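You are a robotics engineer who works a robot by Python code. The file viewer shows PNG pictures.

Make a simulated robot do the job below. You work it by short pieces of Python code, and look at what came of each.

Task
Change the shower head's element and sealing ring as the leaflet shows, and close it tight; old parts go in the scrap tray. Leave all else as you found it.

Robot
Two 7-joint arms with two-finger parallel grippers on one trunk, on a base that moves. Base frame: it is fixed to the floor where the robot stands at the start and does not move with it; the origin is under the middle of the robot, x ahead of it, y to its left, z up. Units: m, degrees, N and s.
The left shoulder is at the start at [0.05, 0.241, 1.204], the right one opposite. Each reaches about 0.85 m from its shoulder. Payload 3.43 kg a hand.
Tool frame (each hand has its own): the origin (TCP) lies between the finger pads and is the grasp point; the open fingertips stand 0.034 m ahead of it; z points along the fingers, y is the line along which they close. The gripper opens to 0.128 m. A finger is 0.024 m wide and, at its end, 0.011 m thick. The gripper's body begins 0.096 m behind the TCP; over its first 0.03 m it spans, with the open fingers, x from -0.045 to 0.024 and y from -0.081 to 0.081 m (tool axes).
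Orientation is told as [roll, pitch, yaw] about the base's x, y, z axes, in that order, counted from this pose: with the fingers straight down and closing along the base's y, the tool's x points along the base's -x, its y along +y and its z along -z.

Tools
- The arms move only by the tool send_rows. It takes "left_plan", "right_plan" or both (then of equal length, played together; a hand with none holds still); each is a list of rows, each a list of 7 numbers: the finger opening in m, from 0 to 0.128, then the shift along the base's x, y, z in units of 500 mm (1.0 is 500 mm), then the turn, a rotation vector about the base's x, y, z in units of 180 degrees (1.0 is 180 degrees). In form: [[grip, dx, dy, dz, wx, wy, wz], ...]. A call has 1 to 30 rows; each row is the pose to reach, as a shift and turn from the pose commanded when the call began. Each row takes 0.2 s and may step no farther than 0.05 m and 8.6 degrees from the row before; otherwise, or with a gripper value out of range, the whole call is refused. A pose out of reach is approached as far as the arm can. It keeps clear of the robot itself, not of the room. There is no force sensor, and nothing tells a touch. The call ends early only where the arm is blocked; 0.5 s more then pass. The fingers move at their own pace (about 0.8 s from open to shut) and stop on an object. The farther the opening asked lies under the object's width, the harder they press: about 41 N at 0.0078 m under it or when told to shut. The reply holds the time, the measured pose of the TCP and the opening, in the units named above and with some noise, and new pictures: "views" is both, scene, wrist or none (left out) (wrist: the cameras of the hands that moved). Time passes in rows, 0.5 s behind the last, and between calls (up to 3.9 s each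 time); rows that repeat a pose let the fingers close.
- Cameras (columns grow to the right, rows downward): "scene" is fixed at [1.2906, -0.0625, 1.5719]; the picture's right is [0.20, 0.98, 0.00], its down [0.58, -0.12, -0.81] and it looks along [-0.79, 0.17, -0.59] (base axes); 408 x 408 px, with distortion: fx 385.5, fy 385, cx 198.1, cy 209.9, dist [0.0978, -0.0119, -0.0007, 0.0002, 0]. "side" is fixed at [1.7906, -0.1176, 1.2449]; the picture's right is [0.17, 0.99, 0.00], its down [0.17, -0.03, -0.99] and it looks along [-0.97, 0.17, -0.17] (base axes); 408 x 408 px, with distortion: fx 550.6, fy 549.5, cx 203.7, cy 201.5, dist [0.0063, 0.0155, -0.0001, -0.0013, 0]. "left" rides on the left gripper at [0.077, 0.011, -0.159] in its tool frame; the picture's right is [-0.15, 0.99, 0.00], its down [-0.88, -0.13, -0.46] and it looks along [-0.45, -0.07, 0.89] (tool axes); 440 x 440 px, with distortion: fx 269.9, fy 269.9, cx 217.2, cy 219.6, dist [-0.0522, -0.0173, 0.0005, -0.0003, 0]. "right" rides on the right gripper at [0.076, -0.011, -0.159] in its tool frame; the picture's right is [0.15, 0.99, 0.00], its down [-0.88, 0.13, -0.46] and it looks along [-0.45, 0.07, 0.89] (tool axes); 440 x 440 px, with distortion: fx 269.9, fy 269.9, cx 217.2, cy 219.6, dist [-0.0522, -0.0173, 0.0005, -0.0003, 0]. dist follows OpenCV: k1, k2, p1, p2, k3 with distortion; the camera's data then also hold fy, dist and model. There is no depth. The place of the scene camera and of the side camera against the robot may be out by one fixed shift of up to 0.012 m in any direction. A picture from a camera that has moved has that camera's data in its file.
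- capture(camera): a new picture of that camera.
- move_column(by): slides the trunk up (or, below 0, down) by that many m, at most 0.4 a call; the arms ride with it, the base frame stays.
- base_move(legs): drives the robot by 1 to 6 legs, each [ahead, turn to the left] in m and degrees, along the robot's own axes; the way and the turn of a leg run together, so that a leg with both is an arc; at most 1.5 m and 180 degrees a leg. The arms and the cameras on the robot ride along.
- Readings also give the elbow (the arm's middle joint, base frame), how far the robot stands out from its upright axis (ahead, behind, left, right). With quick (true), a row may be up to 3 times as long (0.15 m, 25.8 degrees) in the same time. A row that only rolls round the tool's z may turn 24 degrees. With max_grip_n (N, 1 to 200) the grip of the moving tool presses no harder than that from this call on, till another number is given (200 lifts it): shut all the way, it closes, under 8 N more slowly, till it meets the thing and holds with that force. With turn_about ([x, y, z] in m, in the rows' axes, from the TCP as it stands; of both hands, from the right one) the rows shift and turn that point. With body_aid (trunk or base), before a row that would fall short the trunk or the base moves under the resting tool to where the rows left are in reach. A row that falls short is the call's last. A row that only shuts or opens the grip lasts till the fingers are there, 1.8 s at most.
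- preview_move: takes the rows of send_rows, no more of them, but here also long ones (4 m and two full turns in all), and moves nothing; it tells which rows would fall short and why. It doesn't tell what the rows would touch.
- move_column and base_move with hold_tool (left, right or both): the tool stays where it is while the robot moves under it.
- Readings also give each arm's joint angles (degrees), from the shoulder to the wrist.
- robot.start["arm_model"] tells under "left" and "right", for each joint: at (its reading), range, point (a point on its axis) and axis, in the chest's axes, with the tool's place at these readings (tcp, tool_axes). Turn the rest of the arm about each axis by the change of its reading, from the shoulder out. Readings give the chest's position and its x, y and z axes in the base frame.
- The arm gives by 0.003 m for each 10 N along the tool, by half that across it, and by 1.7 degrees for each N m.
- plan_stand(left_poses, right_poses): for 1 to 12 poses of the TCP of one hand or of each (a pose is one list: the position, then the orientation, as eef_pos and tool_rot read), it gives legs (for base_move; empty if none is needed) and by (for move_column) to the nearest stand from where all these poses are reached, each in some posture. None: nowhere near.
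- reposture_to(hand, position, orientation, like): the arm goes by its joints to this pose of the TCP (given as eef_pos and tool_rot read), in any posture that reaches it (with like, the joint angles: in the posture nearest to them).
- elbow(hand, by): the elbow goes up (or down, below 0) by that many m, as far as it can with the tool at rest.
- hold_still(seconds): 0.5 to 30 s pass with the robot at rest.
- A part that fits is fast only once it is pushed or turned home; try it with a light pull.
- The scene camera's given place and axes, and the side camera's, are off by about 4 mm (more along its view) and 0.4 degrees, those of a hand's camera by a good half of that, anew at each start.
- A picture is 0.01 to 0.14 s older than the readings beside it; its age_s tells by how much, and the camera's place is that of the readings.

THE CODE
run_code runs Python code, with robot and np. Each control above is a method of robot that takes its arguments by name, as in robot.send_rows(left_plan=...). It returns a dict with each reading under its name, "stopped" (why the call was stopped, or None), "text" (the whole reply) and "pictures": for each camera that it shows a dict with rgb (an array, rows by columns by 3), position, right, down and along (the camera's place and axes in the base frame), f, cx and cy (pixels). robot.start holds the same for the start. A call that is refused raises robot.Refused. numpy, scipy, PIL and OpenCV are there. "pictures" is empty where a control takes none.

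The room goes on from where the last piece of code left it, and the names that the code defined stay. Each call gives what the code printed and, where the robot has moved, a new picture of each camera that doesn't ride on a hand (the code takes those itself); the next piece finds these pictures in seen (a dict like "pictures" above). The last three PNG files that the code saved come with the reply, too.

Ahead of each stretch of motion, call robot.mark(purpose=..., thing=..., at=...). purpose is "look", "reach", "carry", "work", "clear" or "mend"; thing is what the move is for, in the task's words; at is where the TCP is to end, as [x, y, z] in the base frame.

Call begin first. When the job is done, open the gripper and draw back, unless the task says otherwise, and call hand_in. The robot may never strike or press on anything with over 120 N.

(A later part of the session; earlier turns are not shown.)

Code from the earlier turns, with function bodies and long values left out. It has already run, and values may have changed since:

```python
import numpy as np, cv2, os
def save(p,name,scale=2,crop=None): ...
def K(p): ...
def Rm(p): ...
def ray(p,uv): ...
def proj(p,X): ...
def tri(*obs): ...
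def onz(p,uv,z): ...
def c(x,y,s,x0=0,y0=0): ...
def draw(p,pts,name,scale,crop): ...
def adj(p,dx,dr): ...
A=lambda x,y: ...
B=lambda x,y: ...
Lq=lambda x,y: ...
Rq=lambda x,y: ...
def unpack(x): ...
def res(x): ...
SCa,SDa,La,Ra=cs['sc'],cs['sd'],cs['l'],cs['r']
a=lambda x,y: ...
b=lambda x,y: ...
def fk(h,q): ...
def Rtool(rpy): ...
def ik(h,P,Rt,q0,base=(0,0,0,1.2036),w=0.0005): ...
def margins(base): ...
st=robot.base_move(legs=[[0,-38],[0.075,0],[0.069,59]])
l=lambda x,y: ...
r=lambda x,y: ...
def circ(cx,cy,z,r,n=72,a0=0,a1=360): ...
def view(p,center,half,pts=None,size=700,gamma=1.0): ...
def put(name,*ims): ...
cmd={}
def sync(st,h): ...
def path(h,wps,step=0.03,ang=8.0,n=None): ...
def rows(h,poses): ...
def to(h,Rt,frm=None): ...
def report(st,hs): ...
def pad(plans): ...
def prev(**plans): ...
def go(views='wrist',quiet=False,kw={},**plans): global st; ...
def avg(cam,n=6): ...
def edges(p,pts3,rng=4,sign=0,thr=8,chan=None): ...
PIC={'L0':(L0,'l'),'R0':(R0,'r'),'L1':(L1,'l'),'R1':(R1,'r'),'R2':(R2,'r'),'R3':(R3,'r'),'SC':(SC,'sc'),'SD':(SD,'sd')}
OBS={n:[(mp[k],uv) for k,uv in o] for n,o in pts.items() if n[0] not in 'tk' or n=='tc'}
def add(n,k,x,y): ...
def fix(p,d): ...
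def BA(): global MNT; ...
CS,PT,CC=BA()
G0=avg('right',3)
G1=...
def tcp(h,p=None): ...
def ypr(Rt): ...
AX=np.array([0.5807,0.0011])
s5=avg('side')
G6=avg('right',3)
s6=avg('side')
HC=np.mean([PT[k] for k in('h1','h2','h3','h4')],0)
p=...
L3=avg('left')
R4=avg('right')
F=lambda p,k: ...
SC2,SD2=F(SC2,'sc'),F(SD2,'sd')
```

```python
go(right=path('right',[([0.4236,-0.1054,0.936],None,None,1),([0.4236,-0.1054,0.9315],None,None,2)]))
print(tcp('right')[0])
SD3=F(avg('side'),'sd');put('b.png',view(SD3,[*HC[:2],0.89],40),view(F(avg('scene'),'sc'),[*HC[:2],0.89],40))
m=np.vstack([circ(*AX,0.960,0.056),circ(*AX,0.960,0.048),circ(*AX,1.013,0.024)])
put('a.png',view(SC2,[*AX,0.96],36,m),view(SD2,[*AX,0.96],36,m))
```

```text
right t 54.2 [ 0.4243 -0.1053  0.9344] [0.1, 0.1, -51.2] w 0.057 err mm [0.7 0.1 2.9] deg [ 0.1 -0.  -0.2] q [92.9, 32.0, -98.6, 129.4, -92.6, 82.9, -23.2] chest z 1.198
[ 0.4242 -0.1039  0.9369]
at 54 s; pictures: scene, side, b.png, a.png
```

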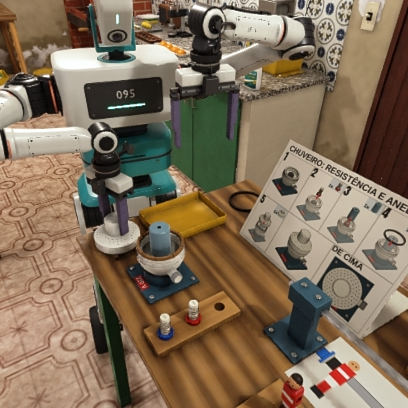

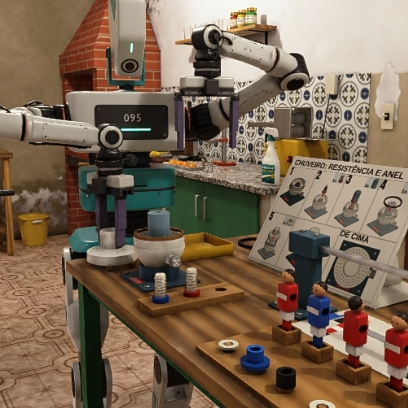

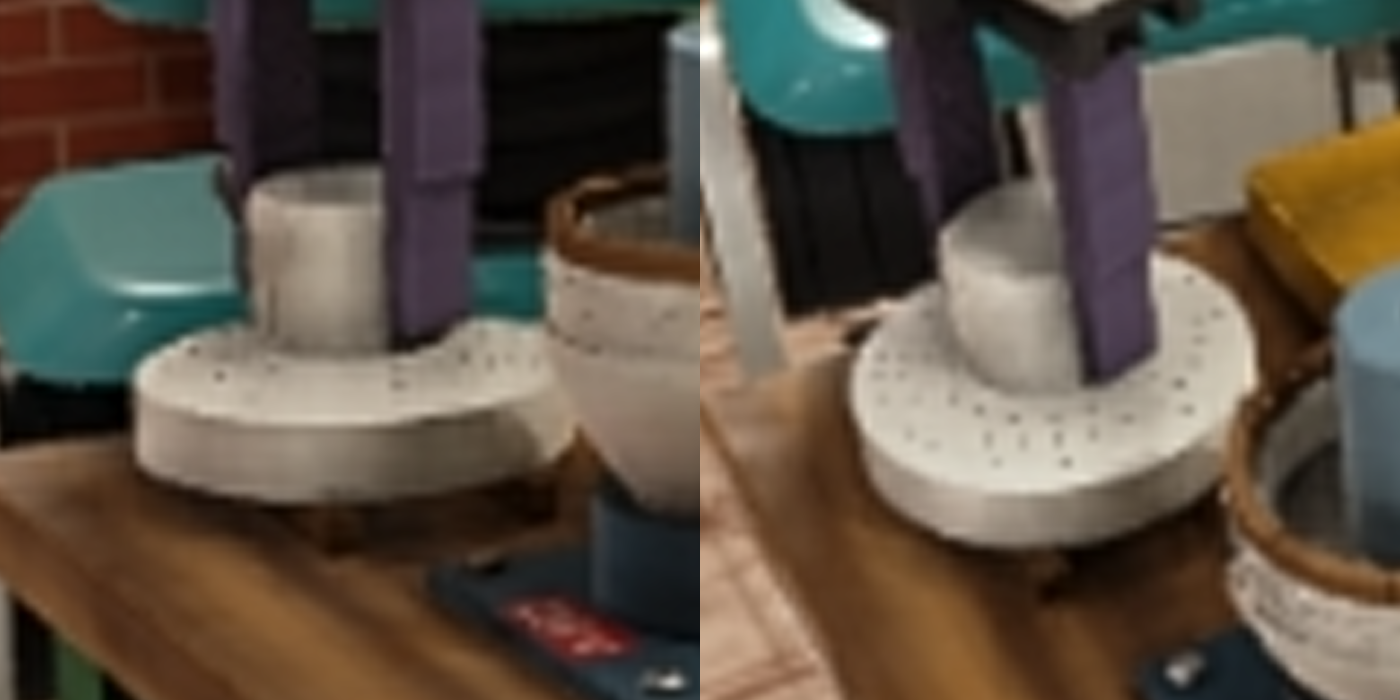

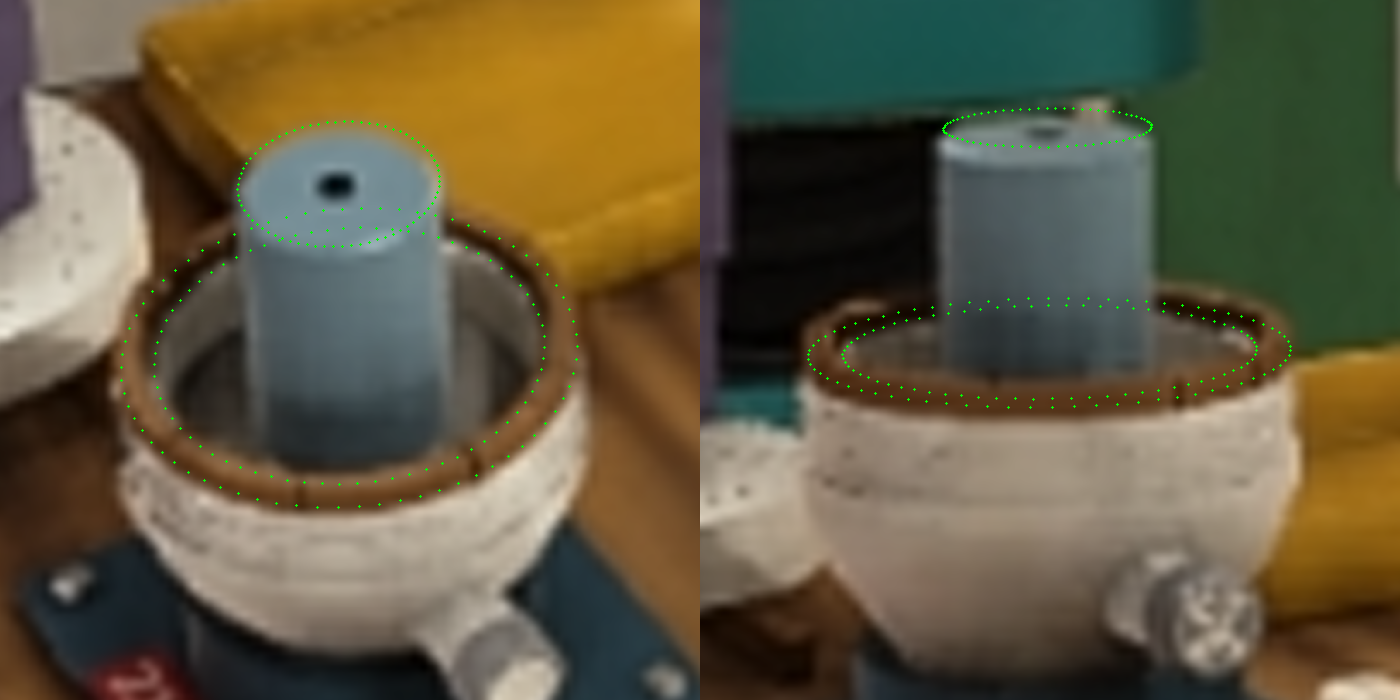

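```python
robot.mark(purpose='clear',thing="shower head's cap",at=[0.424,-0.105,0.99])
go(views='none',right=path('right',[([0.4238,-0.1052,0.935],None,0.0,1),(None,None,0.085,1),([0.424,-0.105,0.99],None,None,2)]))
R5=avg('right')
robot.mark(purpose='reach',thing="old sealing ring",at=[0.581,0.001,0.993])
pr=path('right',[([0.43,-0.12,1.02],[0,0,16],0.07,2),([0.49,-0.20,1.04],[0,0,56],0.06,7)])
pl=path('left',[([0.46,0.11,1.16],None,None,3),([0.56,0.02,1.09],None,None,4),([0.581,0.001,1.06],None,None,2)])
prev(left=pl,right=pr)
save(R5,'r.png',4,(260,120,440,330))
```

```text
right t 55.9 [ 0.423 -0.105  0.991] [0.2, 0.0, -50.9] w 0.0846 err mm [-1.  0.  1.] deg [ 0.1 -0.2  0.1] q [98.4, 32.6, -92.0, 129.4, -83.1, 87.4, -24.4] chest z 1.1978
every row is in reach
at 56 s; pictures: scene, side, r.png
```

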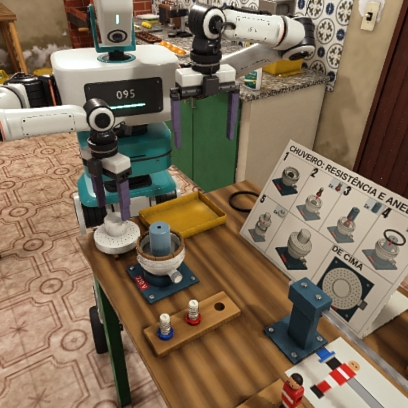

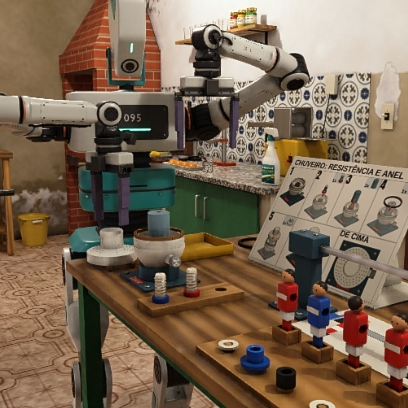

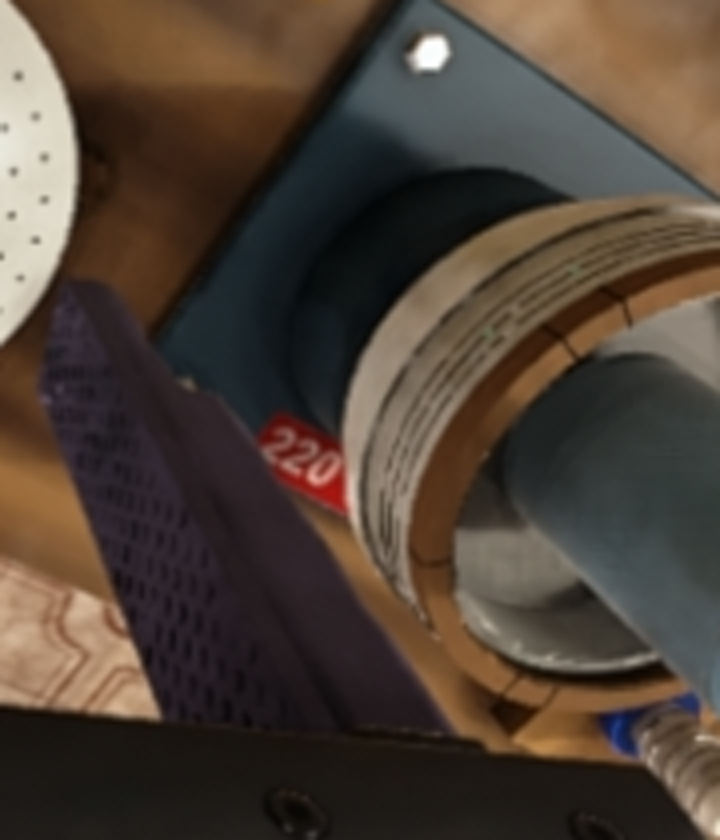

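```python
go(left=pl,right=pr)
L4=avg('left');R6=avg('right');SD4=avg('side');SC4=avg('scene')
save(L4,'l.png')
m=np.vstack([circ(*AX,0.961,0.056),circ(*AX,0.961,0.048),circ(*AX,1.012,0.024)])
put('a.png',view(F(L4,'l'),[*AX,0.97],85,m,900))
save(R6,'r.png')
```

```text
left t 58.6 [0.5791 0.0005 1.061 ] [0.0, 0.1, 8.2] w 0.128 err mm [-1.9 -0.5  1. ] deg [0. 0. 0.] q [108.2, 7.7, -97.8, 77.4, 108.8, -89.0, 68.2] chest z 1.2013
right t 58.6 [ 0.4906 -0.1993  1.0402] [0.1, 0.0, 21.2] w 0.06 err mm [0.6 0.7 0.2] deg [0.1 0.  0.2] q [97.9, 52.1, -83.4, 124.7, -78.7, 97.6, -119.3] chest z 1.2013
at 59 s; pictures: scene, side, l.png, a.png, r.png
```

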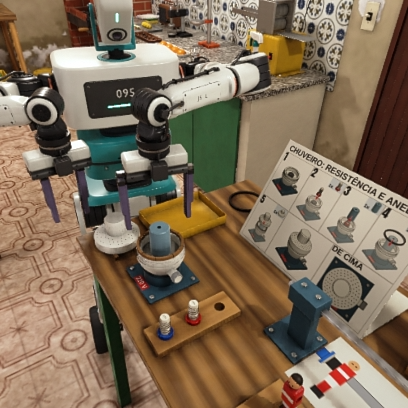

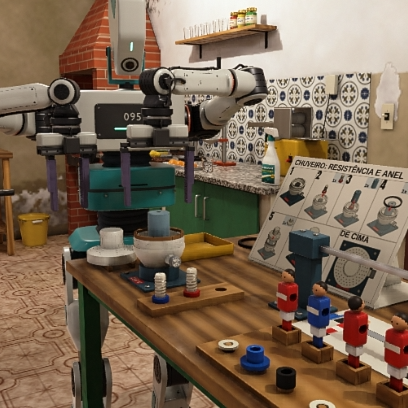

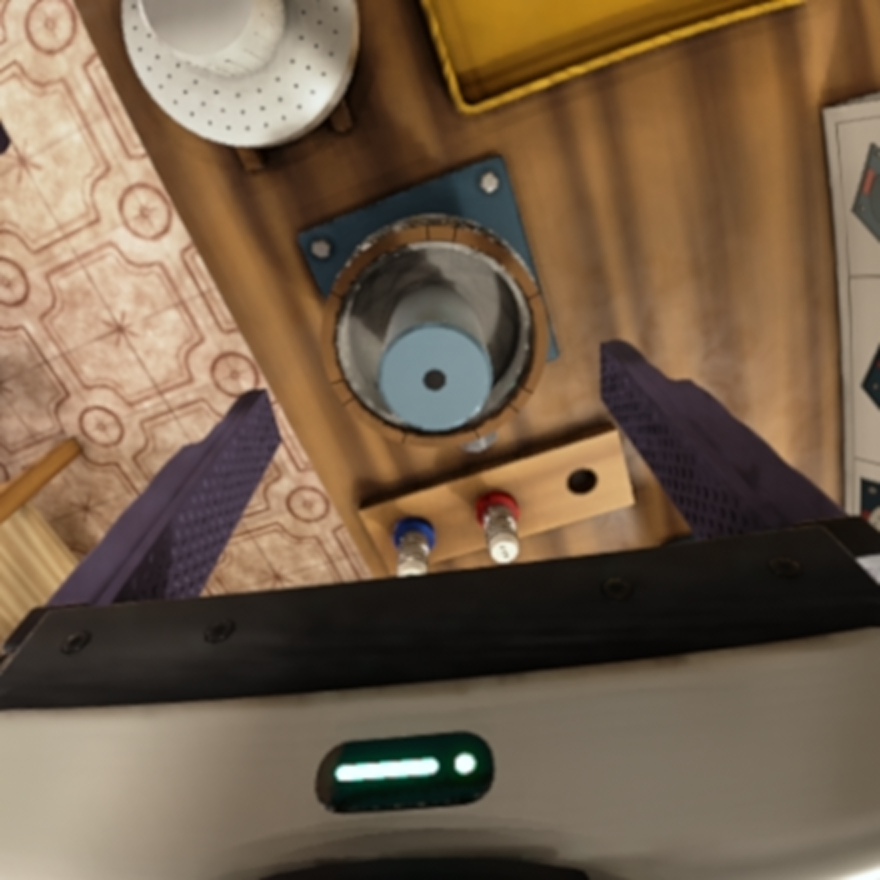

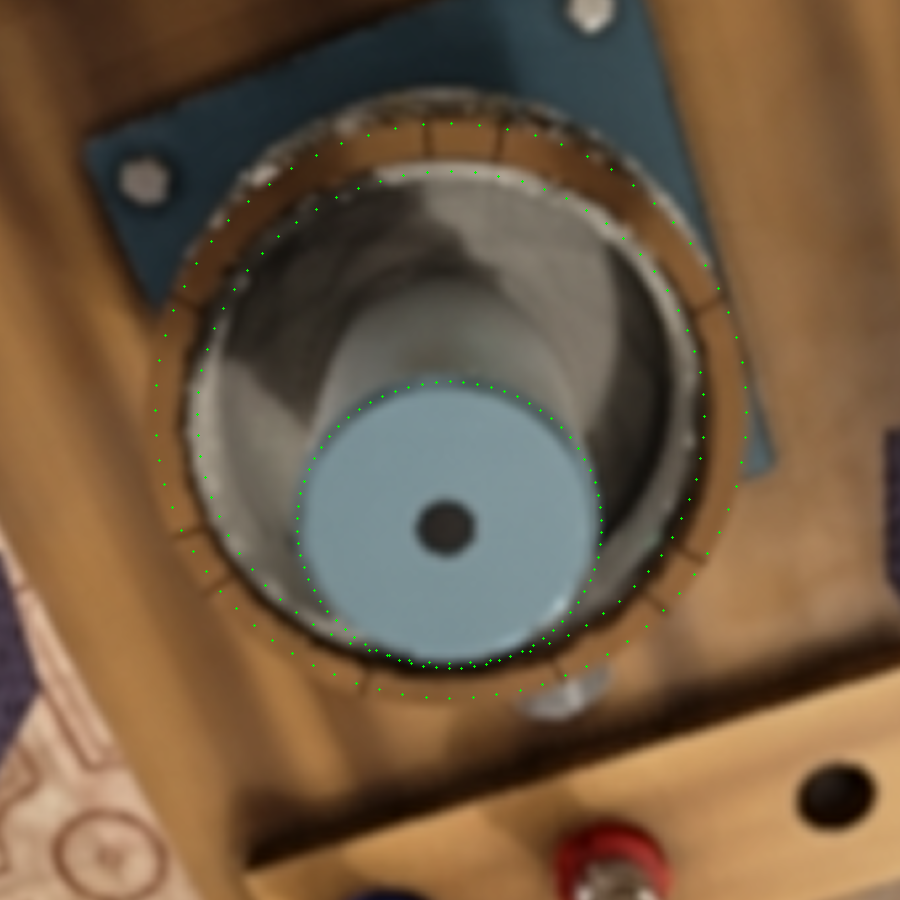

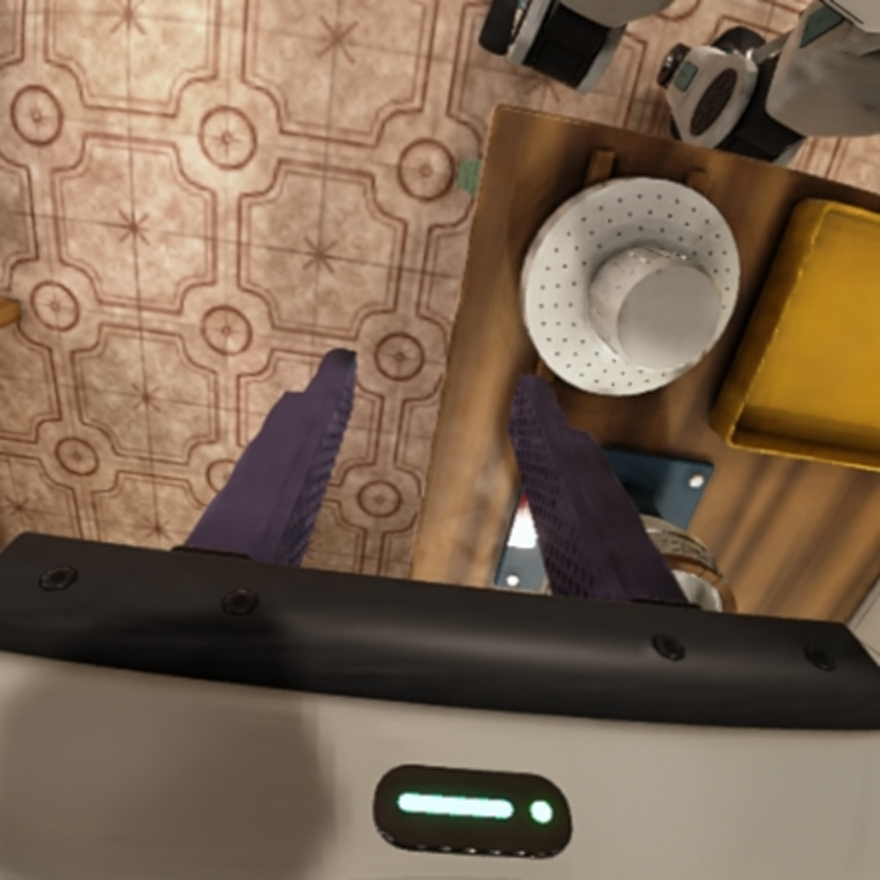

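```python
PIC.update({'L4':(L4,'l'),'R5':(R5,'r'),'R6':(R6,'r'),'G1':(G1,'r'),'G0':(G0,'r'),'R4':(R4,'r')})
def blob(p,uv,r=4,sign=1):
    g=p['rgb'].astype(float).mean(2);u=np.array(uv,float)
    for it in range(4):
        yy,xx=np.mgrid[0:g.shape[0],0:g.shape[1]];d=np.hypot(xx-u[0],yy-u[1]);mk=d<r
        v=g[mk]*sign;lo=np.percentile(v,20);hi=np.percentile(v,90);w=np.clip((v-lo)/(hi-lo)-0.25,0,.5)
        u=np.array([(xx[mk]*w).sum(),(yy[mk]*w).sum()])/w.sum()
    return tuple(u)
def addb(n,k,r,sign=1,X=None):
    p=PIC[k][0];u0=proj(F(p,PIC[k][1]),PT[n] if X is None else X)[0];u=blob(p,u0,r,sign);print(n,k,np.round(np.array(u)-u0,1))
    OBS[n]=[o for o in OBS.get(n,[]) if o[0]!=k]+[(k,u)]
for n,k,r in [('s1','L4',8),('s4','L4',8),('s4','R5',8),('s4','R6',6),('s4','R4',9),('s1','R4',8),('s1','G0',9),('s3','G0',9),('s3','G1',9),('s2','G1',9),('s1','R3',8),('s3','R3',8),('s2','R2',7)]: addb(n,k,r)
addb('hole','L4',10,-1)
PIC['SC4']=(SC4,'sc');PIC['SD4']=(SD4,'sd')
addb('sl','L4',9,-1,[*AX,1.012]);addb('sl','SC4',3.5,-1,[*AX,1.012])
add('red','L4',505,550);add('b1','L4',360,510);add('b4','L4',618,428);add('b3','L4',634,503)
CS,PT,CC=BA()
for n in ['sl','s1','s2','s3','s4','red','blue','hole']:print(n,PT[n])
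print(CC)
def torus_sil(p,cx,cy,z,R_,r,n=90):
    out=[]
    for t in np.linspace(0,2*np.pi,n,endpoint=False):
        e=np.array([np.cos(t),np.sin(t),0]);cc=np.array([cx,cy,z])+R_*e;v=cc-p['position'];tg=np.array([-e[1],e[0],0])
        nn=np.cross(tg,v);nn/=np.linalg.norm(nn);out+=[cc+r*nn,cc-r*nn]
    return np.array(out)
tp=(0.5805,0.001,0.961,0.0525,0.004)
put('a.png',view(CS['L4'],[*AX,0.96],70,torus_sil(CS['L4'],*tp),700),view(CS['R5'],[*AX,0.96],90,torus_sil(CS['R5'],*tp),700))
put('b.png',view(CS['SC4'],[*AX,0.96],32,torus_sil(CS['SC4'],*tp),700),view(CS['SD4'],[*AX,0.96],32,torus_sil(CS['SD4'],*tp),700))
Pl,Rl=tcp('left',L4);print(Pl)
tips=[Pl+Rl@[sx*0.01,s*0.064,0.034] for s in(-1,1) for sx in(-1,1)]
put('c.png',view(CS['SD4'],Pl+[0,0,-0.034],42,tips,700),view(CS['L4'],Pl+[0,0,-0.034],110,tips,700))
```

```text
s1 L4 [-0.6  0.3]
s4 L4 [-0.9  0.5]
s4 R5 [-1.  -0.8]
s4 R6 [-0.4  0.1]
s4 R4 [-1.   0.7]
s1 R4 [-1.7  0.5]
s1 G0 [0.5 0.6]
s3 G0 [1.2 0.4]
s3 G1 [-0. -0.]
s2 G1 [-0.5 -0.3]
s1 R3 [0.3 1.1]
s3 R3 [0.2 0.7]
s2 R2 [ 0.3 -0.6]
hole L4 [-1.4 -1. ]
sl L4 [-0.7 -0.7]
sl SC4 [-0.3  0.1]
rms 0.65
l [-0.1 -0.4 -5.9] [ 0.03  0.01 -0.28]
r [ 0.5 -0.1  1.3] [-0.04  0.01  0.04]
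sc [ 7.2 -2.8  1.8] [ 0.07  0.08 -0.32]
sd [ 5.6  3.3 -7.5] [ 0.07  0.3  -0.07]
sl [0.5806 0.0008 1.0111]
s1 [ 0.5465 -0.0733  0.8621]
s2 [0.6141 0.0745 0.8622]
s3 [ 0.6538 -0.0328  0.862 ]
s4 [0.5073 0.0342 0.8624]
red [0.7421 0.0504 0.9219]
blue [ 0.7663 -0.0145  0.922 ]
hole [0.7188 0.1161 0.8672]
{'caprim': array([0.5801, 0.0014, 0.9666, 0.0628])}
[0.58   0.0015 1.0613]
at 59 s; pictures: a.png, b.png, c.png
```

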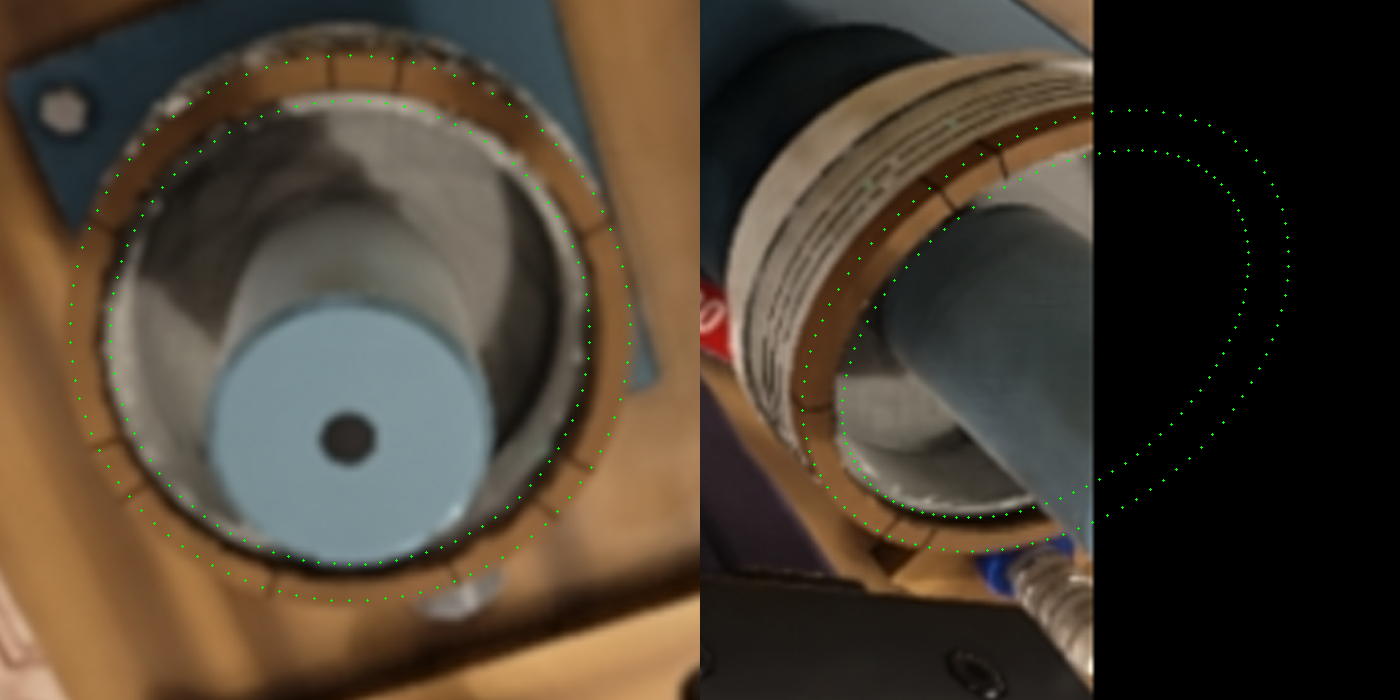

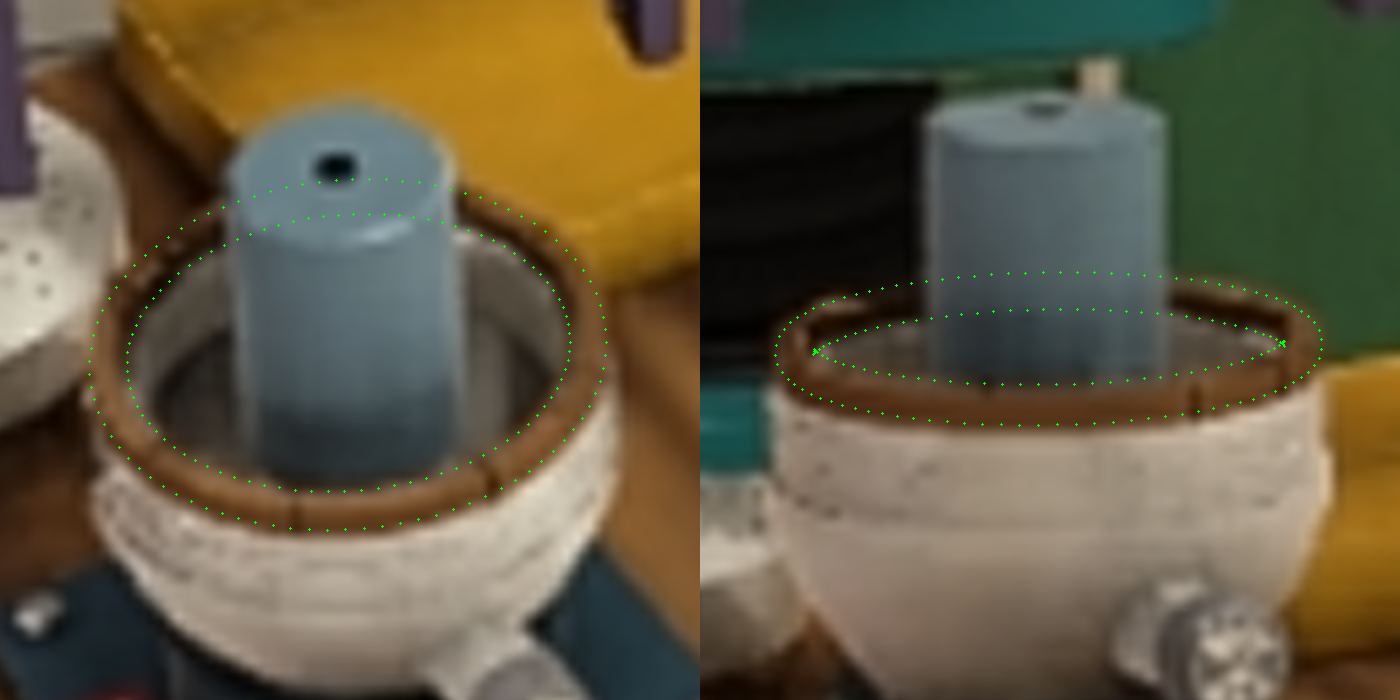

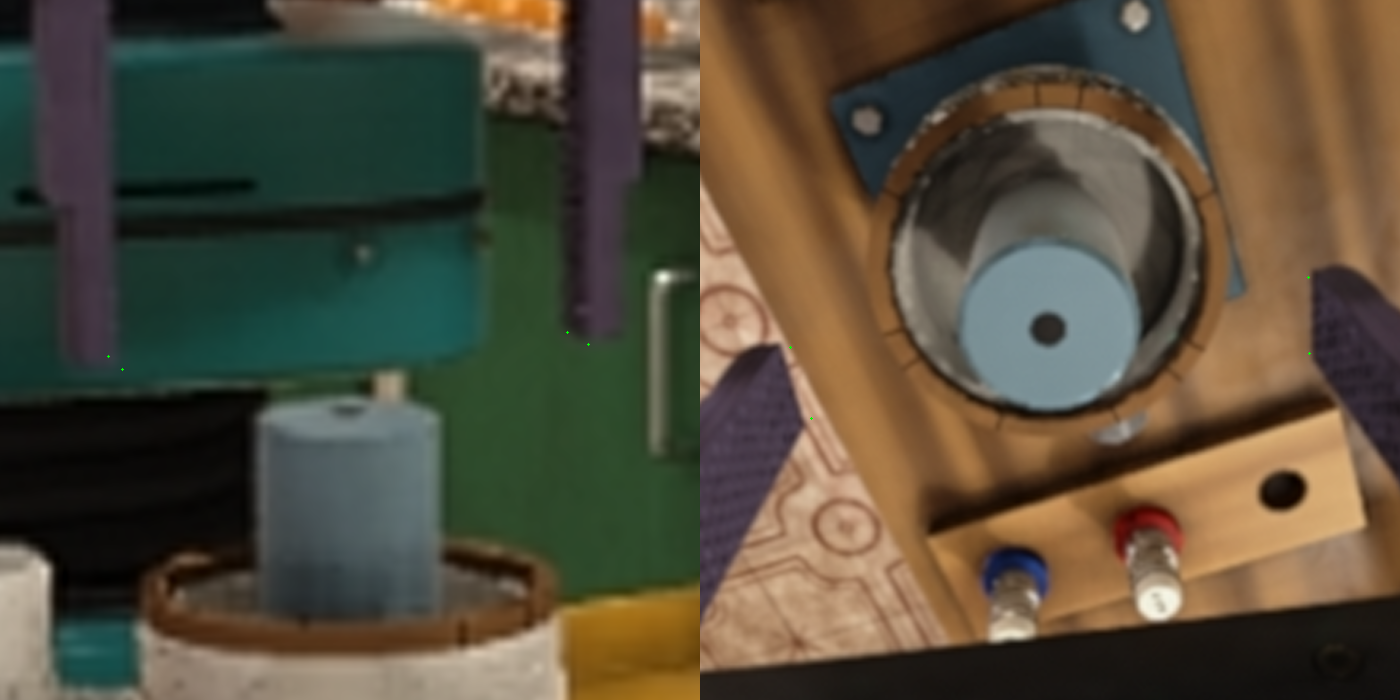

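```python
AX=np.array([0.5805,0.001])
go(left=path('left',[([0.581,0.001,1.0],None,None,3),([0.581,0.001,0.9912],None,None,1)]))
L5=avg('left');SD5=avg('side');SC5=avg('scene')
Pl,Rl=tcp('left',L5);print(Pl,ypr(Rl))
tips=[Pl+Rl@[sx*0.01,s*0.064,0.034] for s in(-1,1) for sx in(-1,1)]
sd=lambda p:{**CS['SD4'],'rgb':p['rgb']}; sc=lambda p:{**CS['SC4'],'rgb':p['rgb']}
put('c.png',view(sd(SD5),[*AX,0.96],40,tips,800),view(F(L5,'l'),[*AX,0.96],110,None,800))
```

```text
left t 59.7 [0.5787 0.0005 0.9925] [0.0, 0.1, 8.2] w 0.128 err mm [-2.3 -0.5  1.3] deg [0. 0. 0.] q [101.7, 8.2, -100.9, 80.1, 103.2, -83.1, 70.0] chest z 1.2013
[0.58   0.0023 0.993 ] [-0.11  0.17  8.19]
at 60 s; pictures: scene, side, c.png
```

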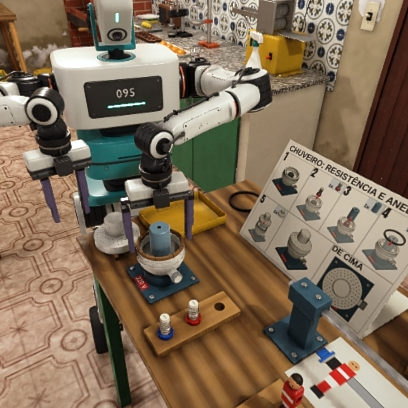

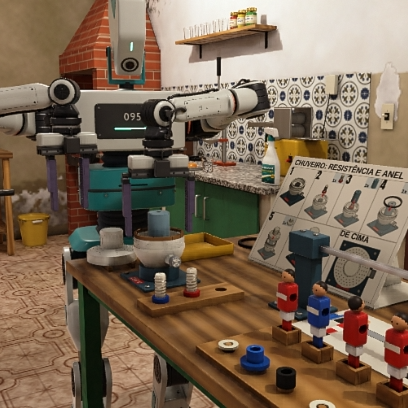

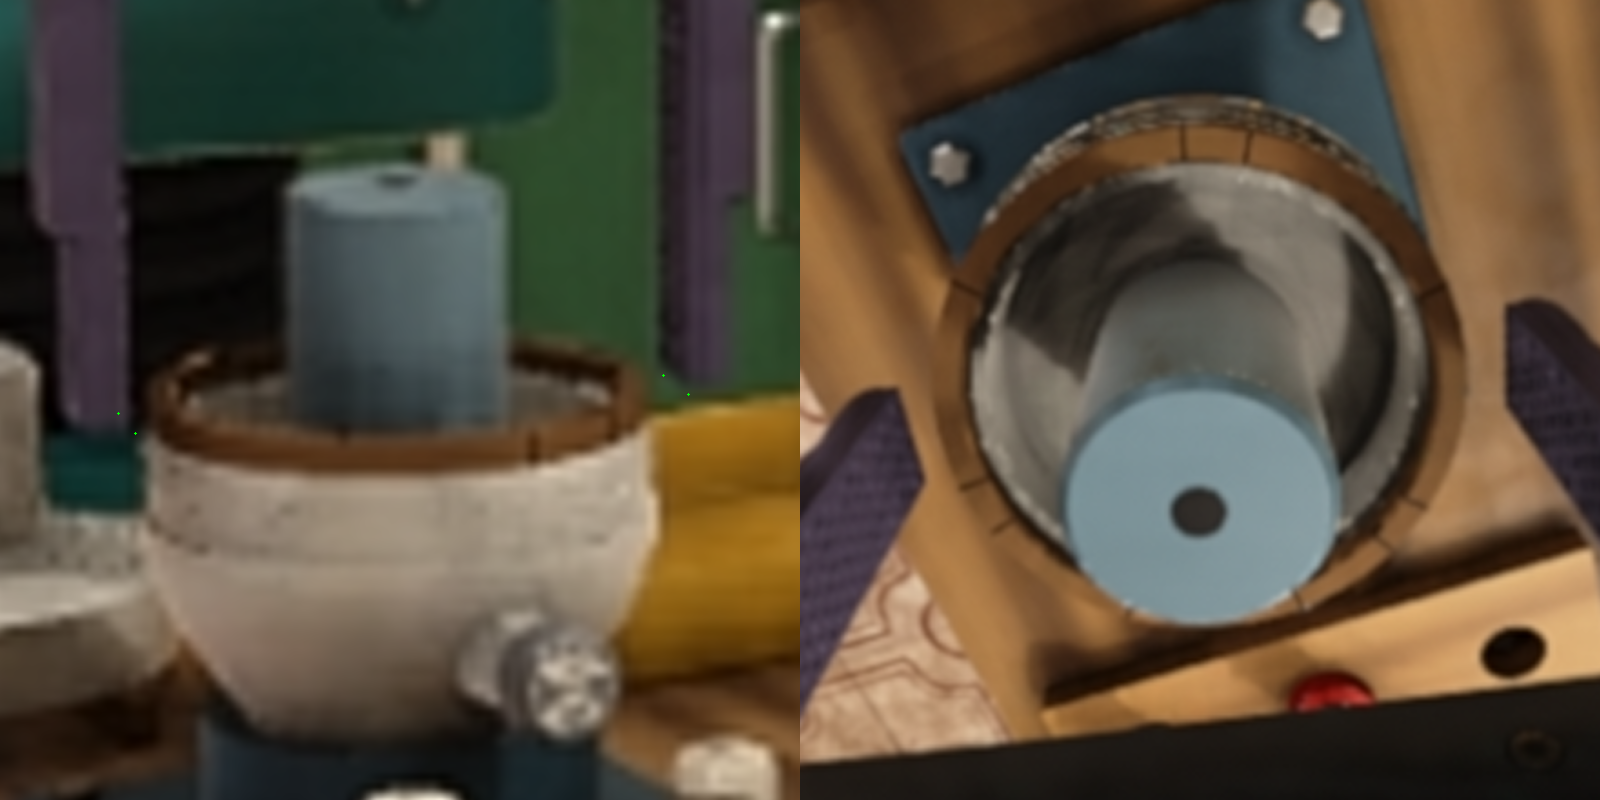

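```python
go(kw=dict(max_grip_n=15),left=path('left',[([0.582,0.001,0.9890],None,0.128,1),(None,None,0.10,1)]))
Pl,Rl=tcp('left');print(Pl)
w0=st['left_width']
SD6=avg('side')
robot.mark(purpose='carry',thing="old sealing ring",at=[0.36,0.10,0.895])
go(left=path('left',[([0.582,0.001,0.997],None,None,2)]))
L6=avg('left');SD7=avg('side');print(tcp('left')[0])
put('c.png',view(sd(SD6),[*AX,0.96],40,None,700),view(sd(SD7),[*AX,0.96],40,None,700));put('a.png',view(F(L6,'l'),[*AX,0.96],110,None,800))
```

```text
left t 62.0 [0.5803 0.0014 0.9911] [0.0, 0.0, 8.2] w 0.1113 err mm [-1.7  0.4  2.1] deg [ 0.  -0.1  0. ] q [101.5, 8.1, -101.0, 79.9, 103.0, -83.0, 69.9] chest z 1.2013
[0.5809 0.0027 0.9928]
left t 62.7 [0.5812 0.0016 0.9978] [0.0, 0.0, 8.2] w 0.1113 err mm [-0.8  0.6  0.8] deg [ 0.  -0.1  0. ] q [103.2, 7.9, -101.7, 79.8, 104.8, -83.0, 69.5] chest z 1.199
[0.5806 0.0018 0.9989]
at 63 s; pictures: scene, side, c.png, a.png
```

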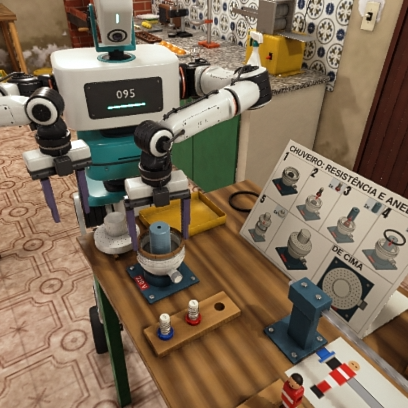

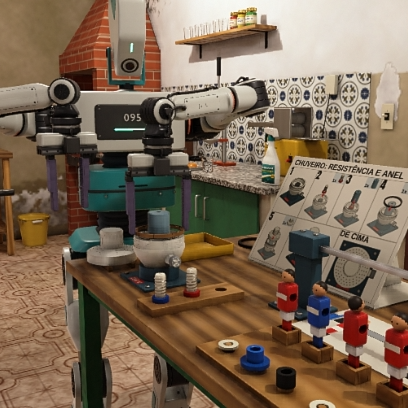

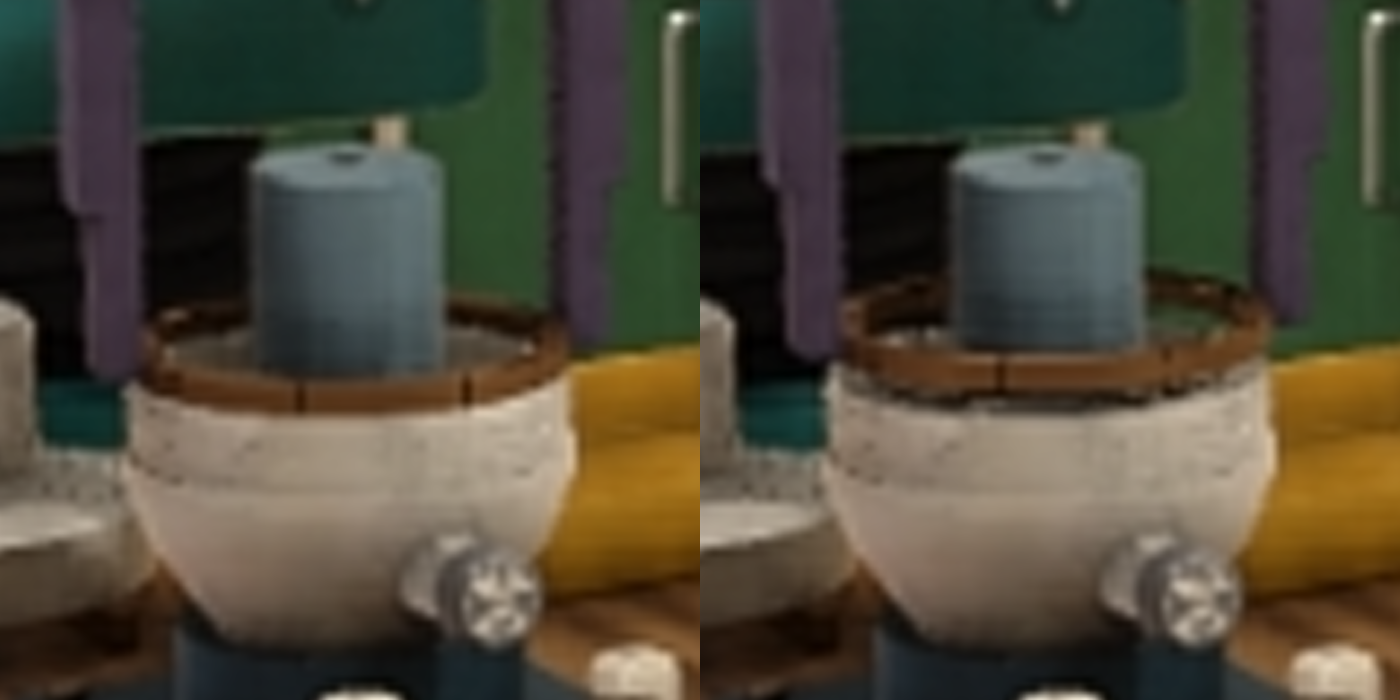

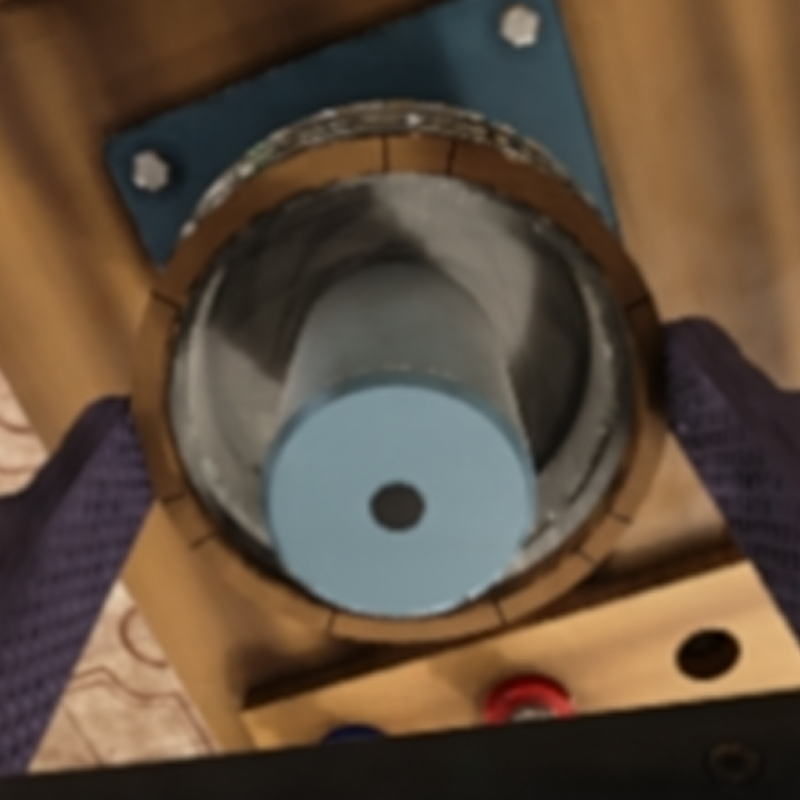

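```python
robot.mark(purpose='carry',thing="old sealing ring",at=[0.352,0.125,0.89])
p=path('left',[([0.582,0.001,1.062],None,None,2),([0.555,0.015,1.072],[0,0,-4],None,1),([0.47,0.06,1.06],[0,0,-12],None,3),([0.385,0.108,0.99],[0,0,-12],None,4),([0.354,0.124,0.94],[0,0,-5],None,2),([0.352,0.125,0.90],None,None,2),([0.352,0.125,0.889],None,None,1)])
prev(left=p)
```

```text
every row is in reach
at 63 s; pictures: scene, side
```

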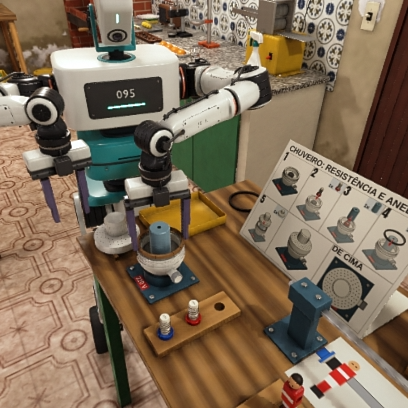

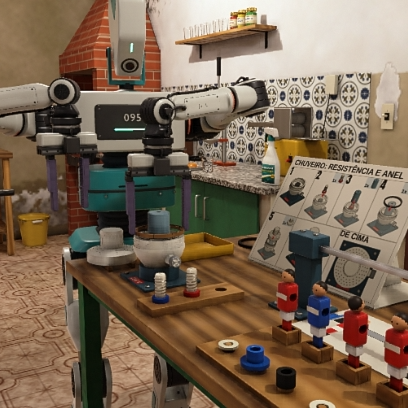

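```python
go(left=p)
L7=avg('left');save(L7,'l.png');put('a.png',view(sc(avg('scene')),[0.352,0.125,0.87],50,None,700),view(sd(avg('side')),[0.352,0.125,0.87],50,None,700))
```

```text
left t 66.0 [0.3502 0.125  0.8896] [0.0, 0.0, -24.8] w 0.1114 err mm [-1.8  0.   0.6] deg [-0.  -0.1  0. ] q [93.9, 42.1, -112.6, 140.3, 76.3, -75.2, 66.3] chest z 1.1987
at 66 s; pictures: scene, side, l.png, a.png
```

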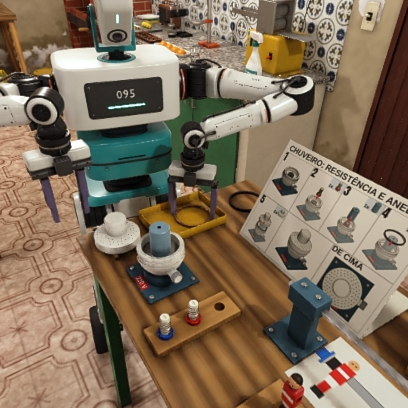

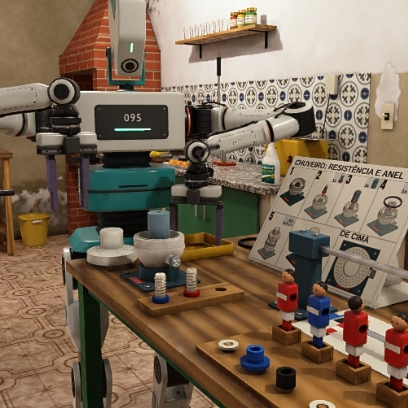

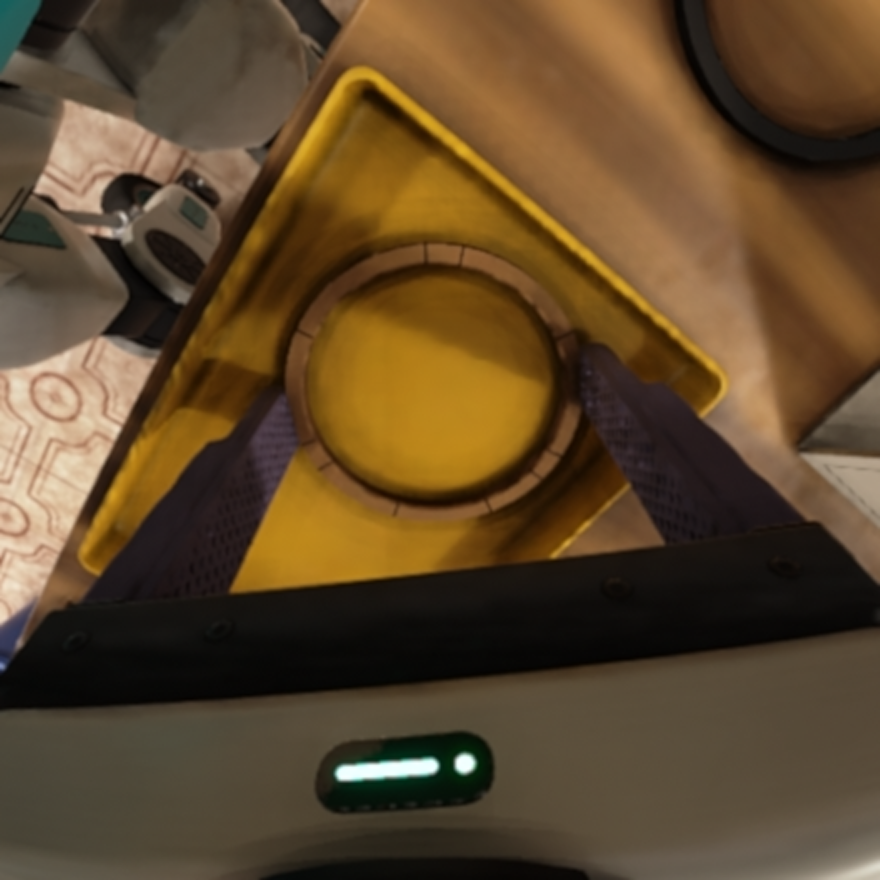

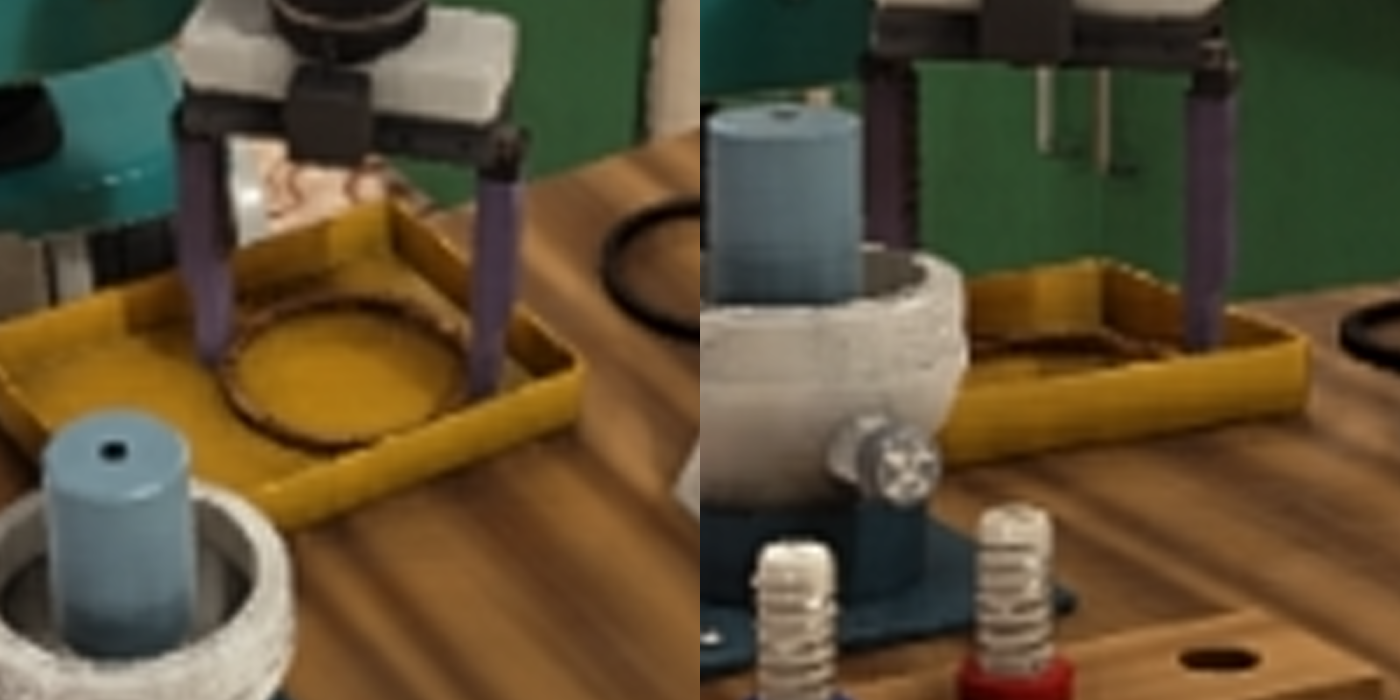

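```python
robot.mark(purpose='clear',thing="old sealing ring",at=[0.352,0.125,0.94])
go(views='none',quiet=True,left=path('left',[(None,None,0.124,1),([0.353,0.124,0.94],None,None,2)]))
robot.mark(purpose='reach',thing="sleeve over the element",at=[0.5805,0.001,1.003])
p=path('left',[([0.385,0.108,1.01],[0,0,8],0.11,2),([0.47,0.06,1.065],[0,0,14],0.09,3),([0.555,0.015,1.072],[0,0,8],0.075,2),([0.582,0.0005,1.05],[0,0,3],None,1),([0.582,0.0005,1.002],None,None,2)])
go(left=p)
L8=avg('left');put('a.png',view(F(L8,'l'),[*AX,0.96],110,None,800),view(sd(avg('side')),[*AX,0.97],40,None,800));print(tcp('left',L8)[0])
```

```text
left t 70.3 [0.5801 0.0007 1.0023] [0.1, 0.0, 8.4] w 0.0974 err mm [-1.9  0.2  0.3] deg [ 0.1 -0.1  0.2] q [103.7, 7.8, -101.3, 79.6, 105.1, -83.5, 69.8] chest z 1.1989
[0.5795 0.0002 1.0037]
at 71 s; pictures: scene, side, a.png
```

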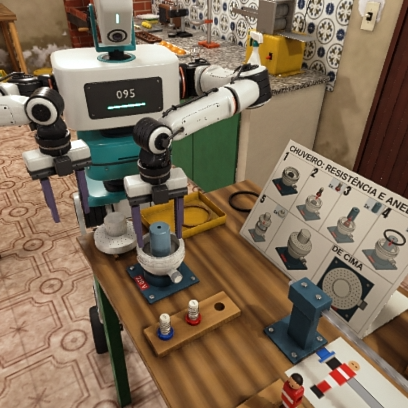

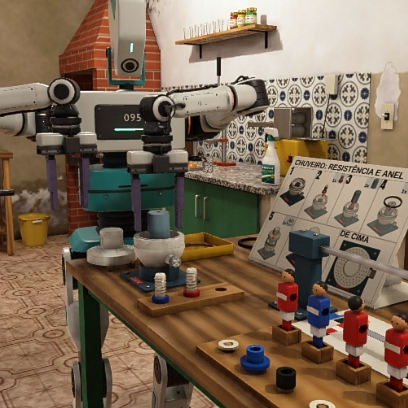

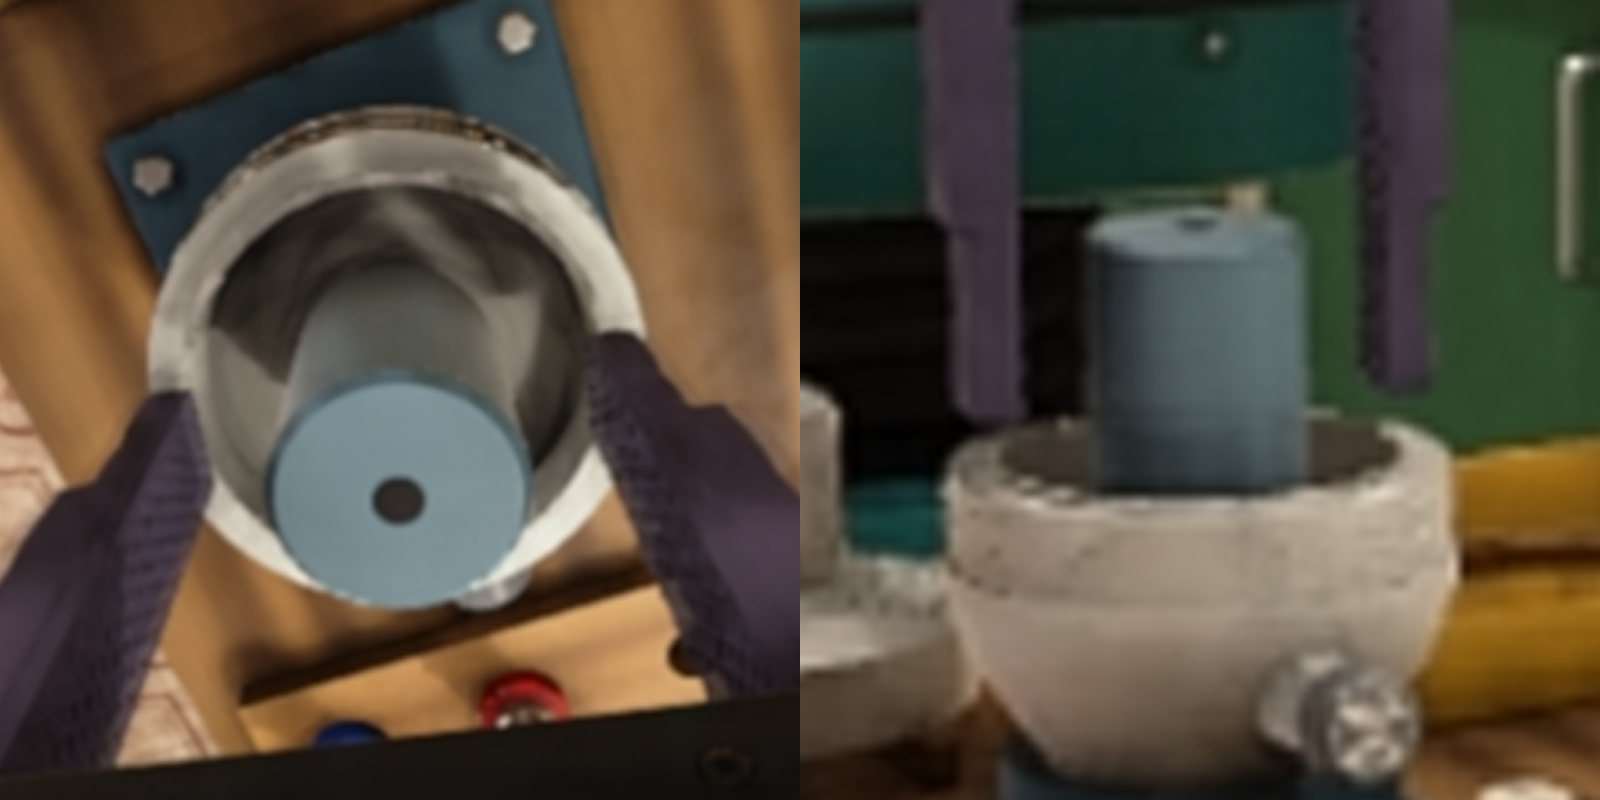

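```python
go(kw=dict(max_grip_n=200),views='none',left=path('left',[(None,None,0.040,1)]))
L9=avg('left');SLV=[cmd['left'][0].copy(),cmd['left'][1].copy()];print(tcp('left',L9)[0])
robot.mark(purpose='work',thing="sleeve over the element",at=[0.5805,0.001,1.115])
go(left=path('left',[([0.582,0.0005,1.014],None,None,3)]))
L10=avg('left');put('a.png',view(F(L10,'l'),[*AX,0.96],110,None,800),view(sd(avg('side')),[*AX,0.97],40,None,800));print(tcp('left',L10)[0])
```

```text
left t 71.9 [0.5801 0.0012 1.0021] [0.1, 0.0, 8.4] w 0.047 err mm [-1.9  0.7  0.1] deg [ 0.1 -0.1  0.2] q [103.7, 7.8, -101.3, 79.7, 105.0, -83.6, 69.8] chest z 1.1989
[0.5795 0.0008 1.0037]
left t 73.0 [ 0.581  -0.0011  1.0156] [0.2, 0.0, 8.3] w 0.0467 err mm [-1.  -1.6  1.6] deg [ 0.2 -0.1  0.1] q [104.6, 7.7, -100.3, 79.2, 105.8, -84.9, 69.6] chest z 1.1989
[0.5804 0.0004 1.0166]
at 73 s; pictures: scene, side, a.png
```

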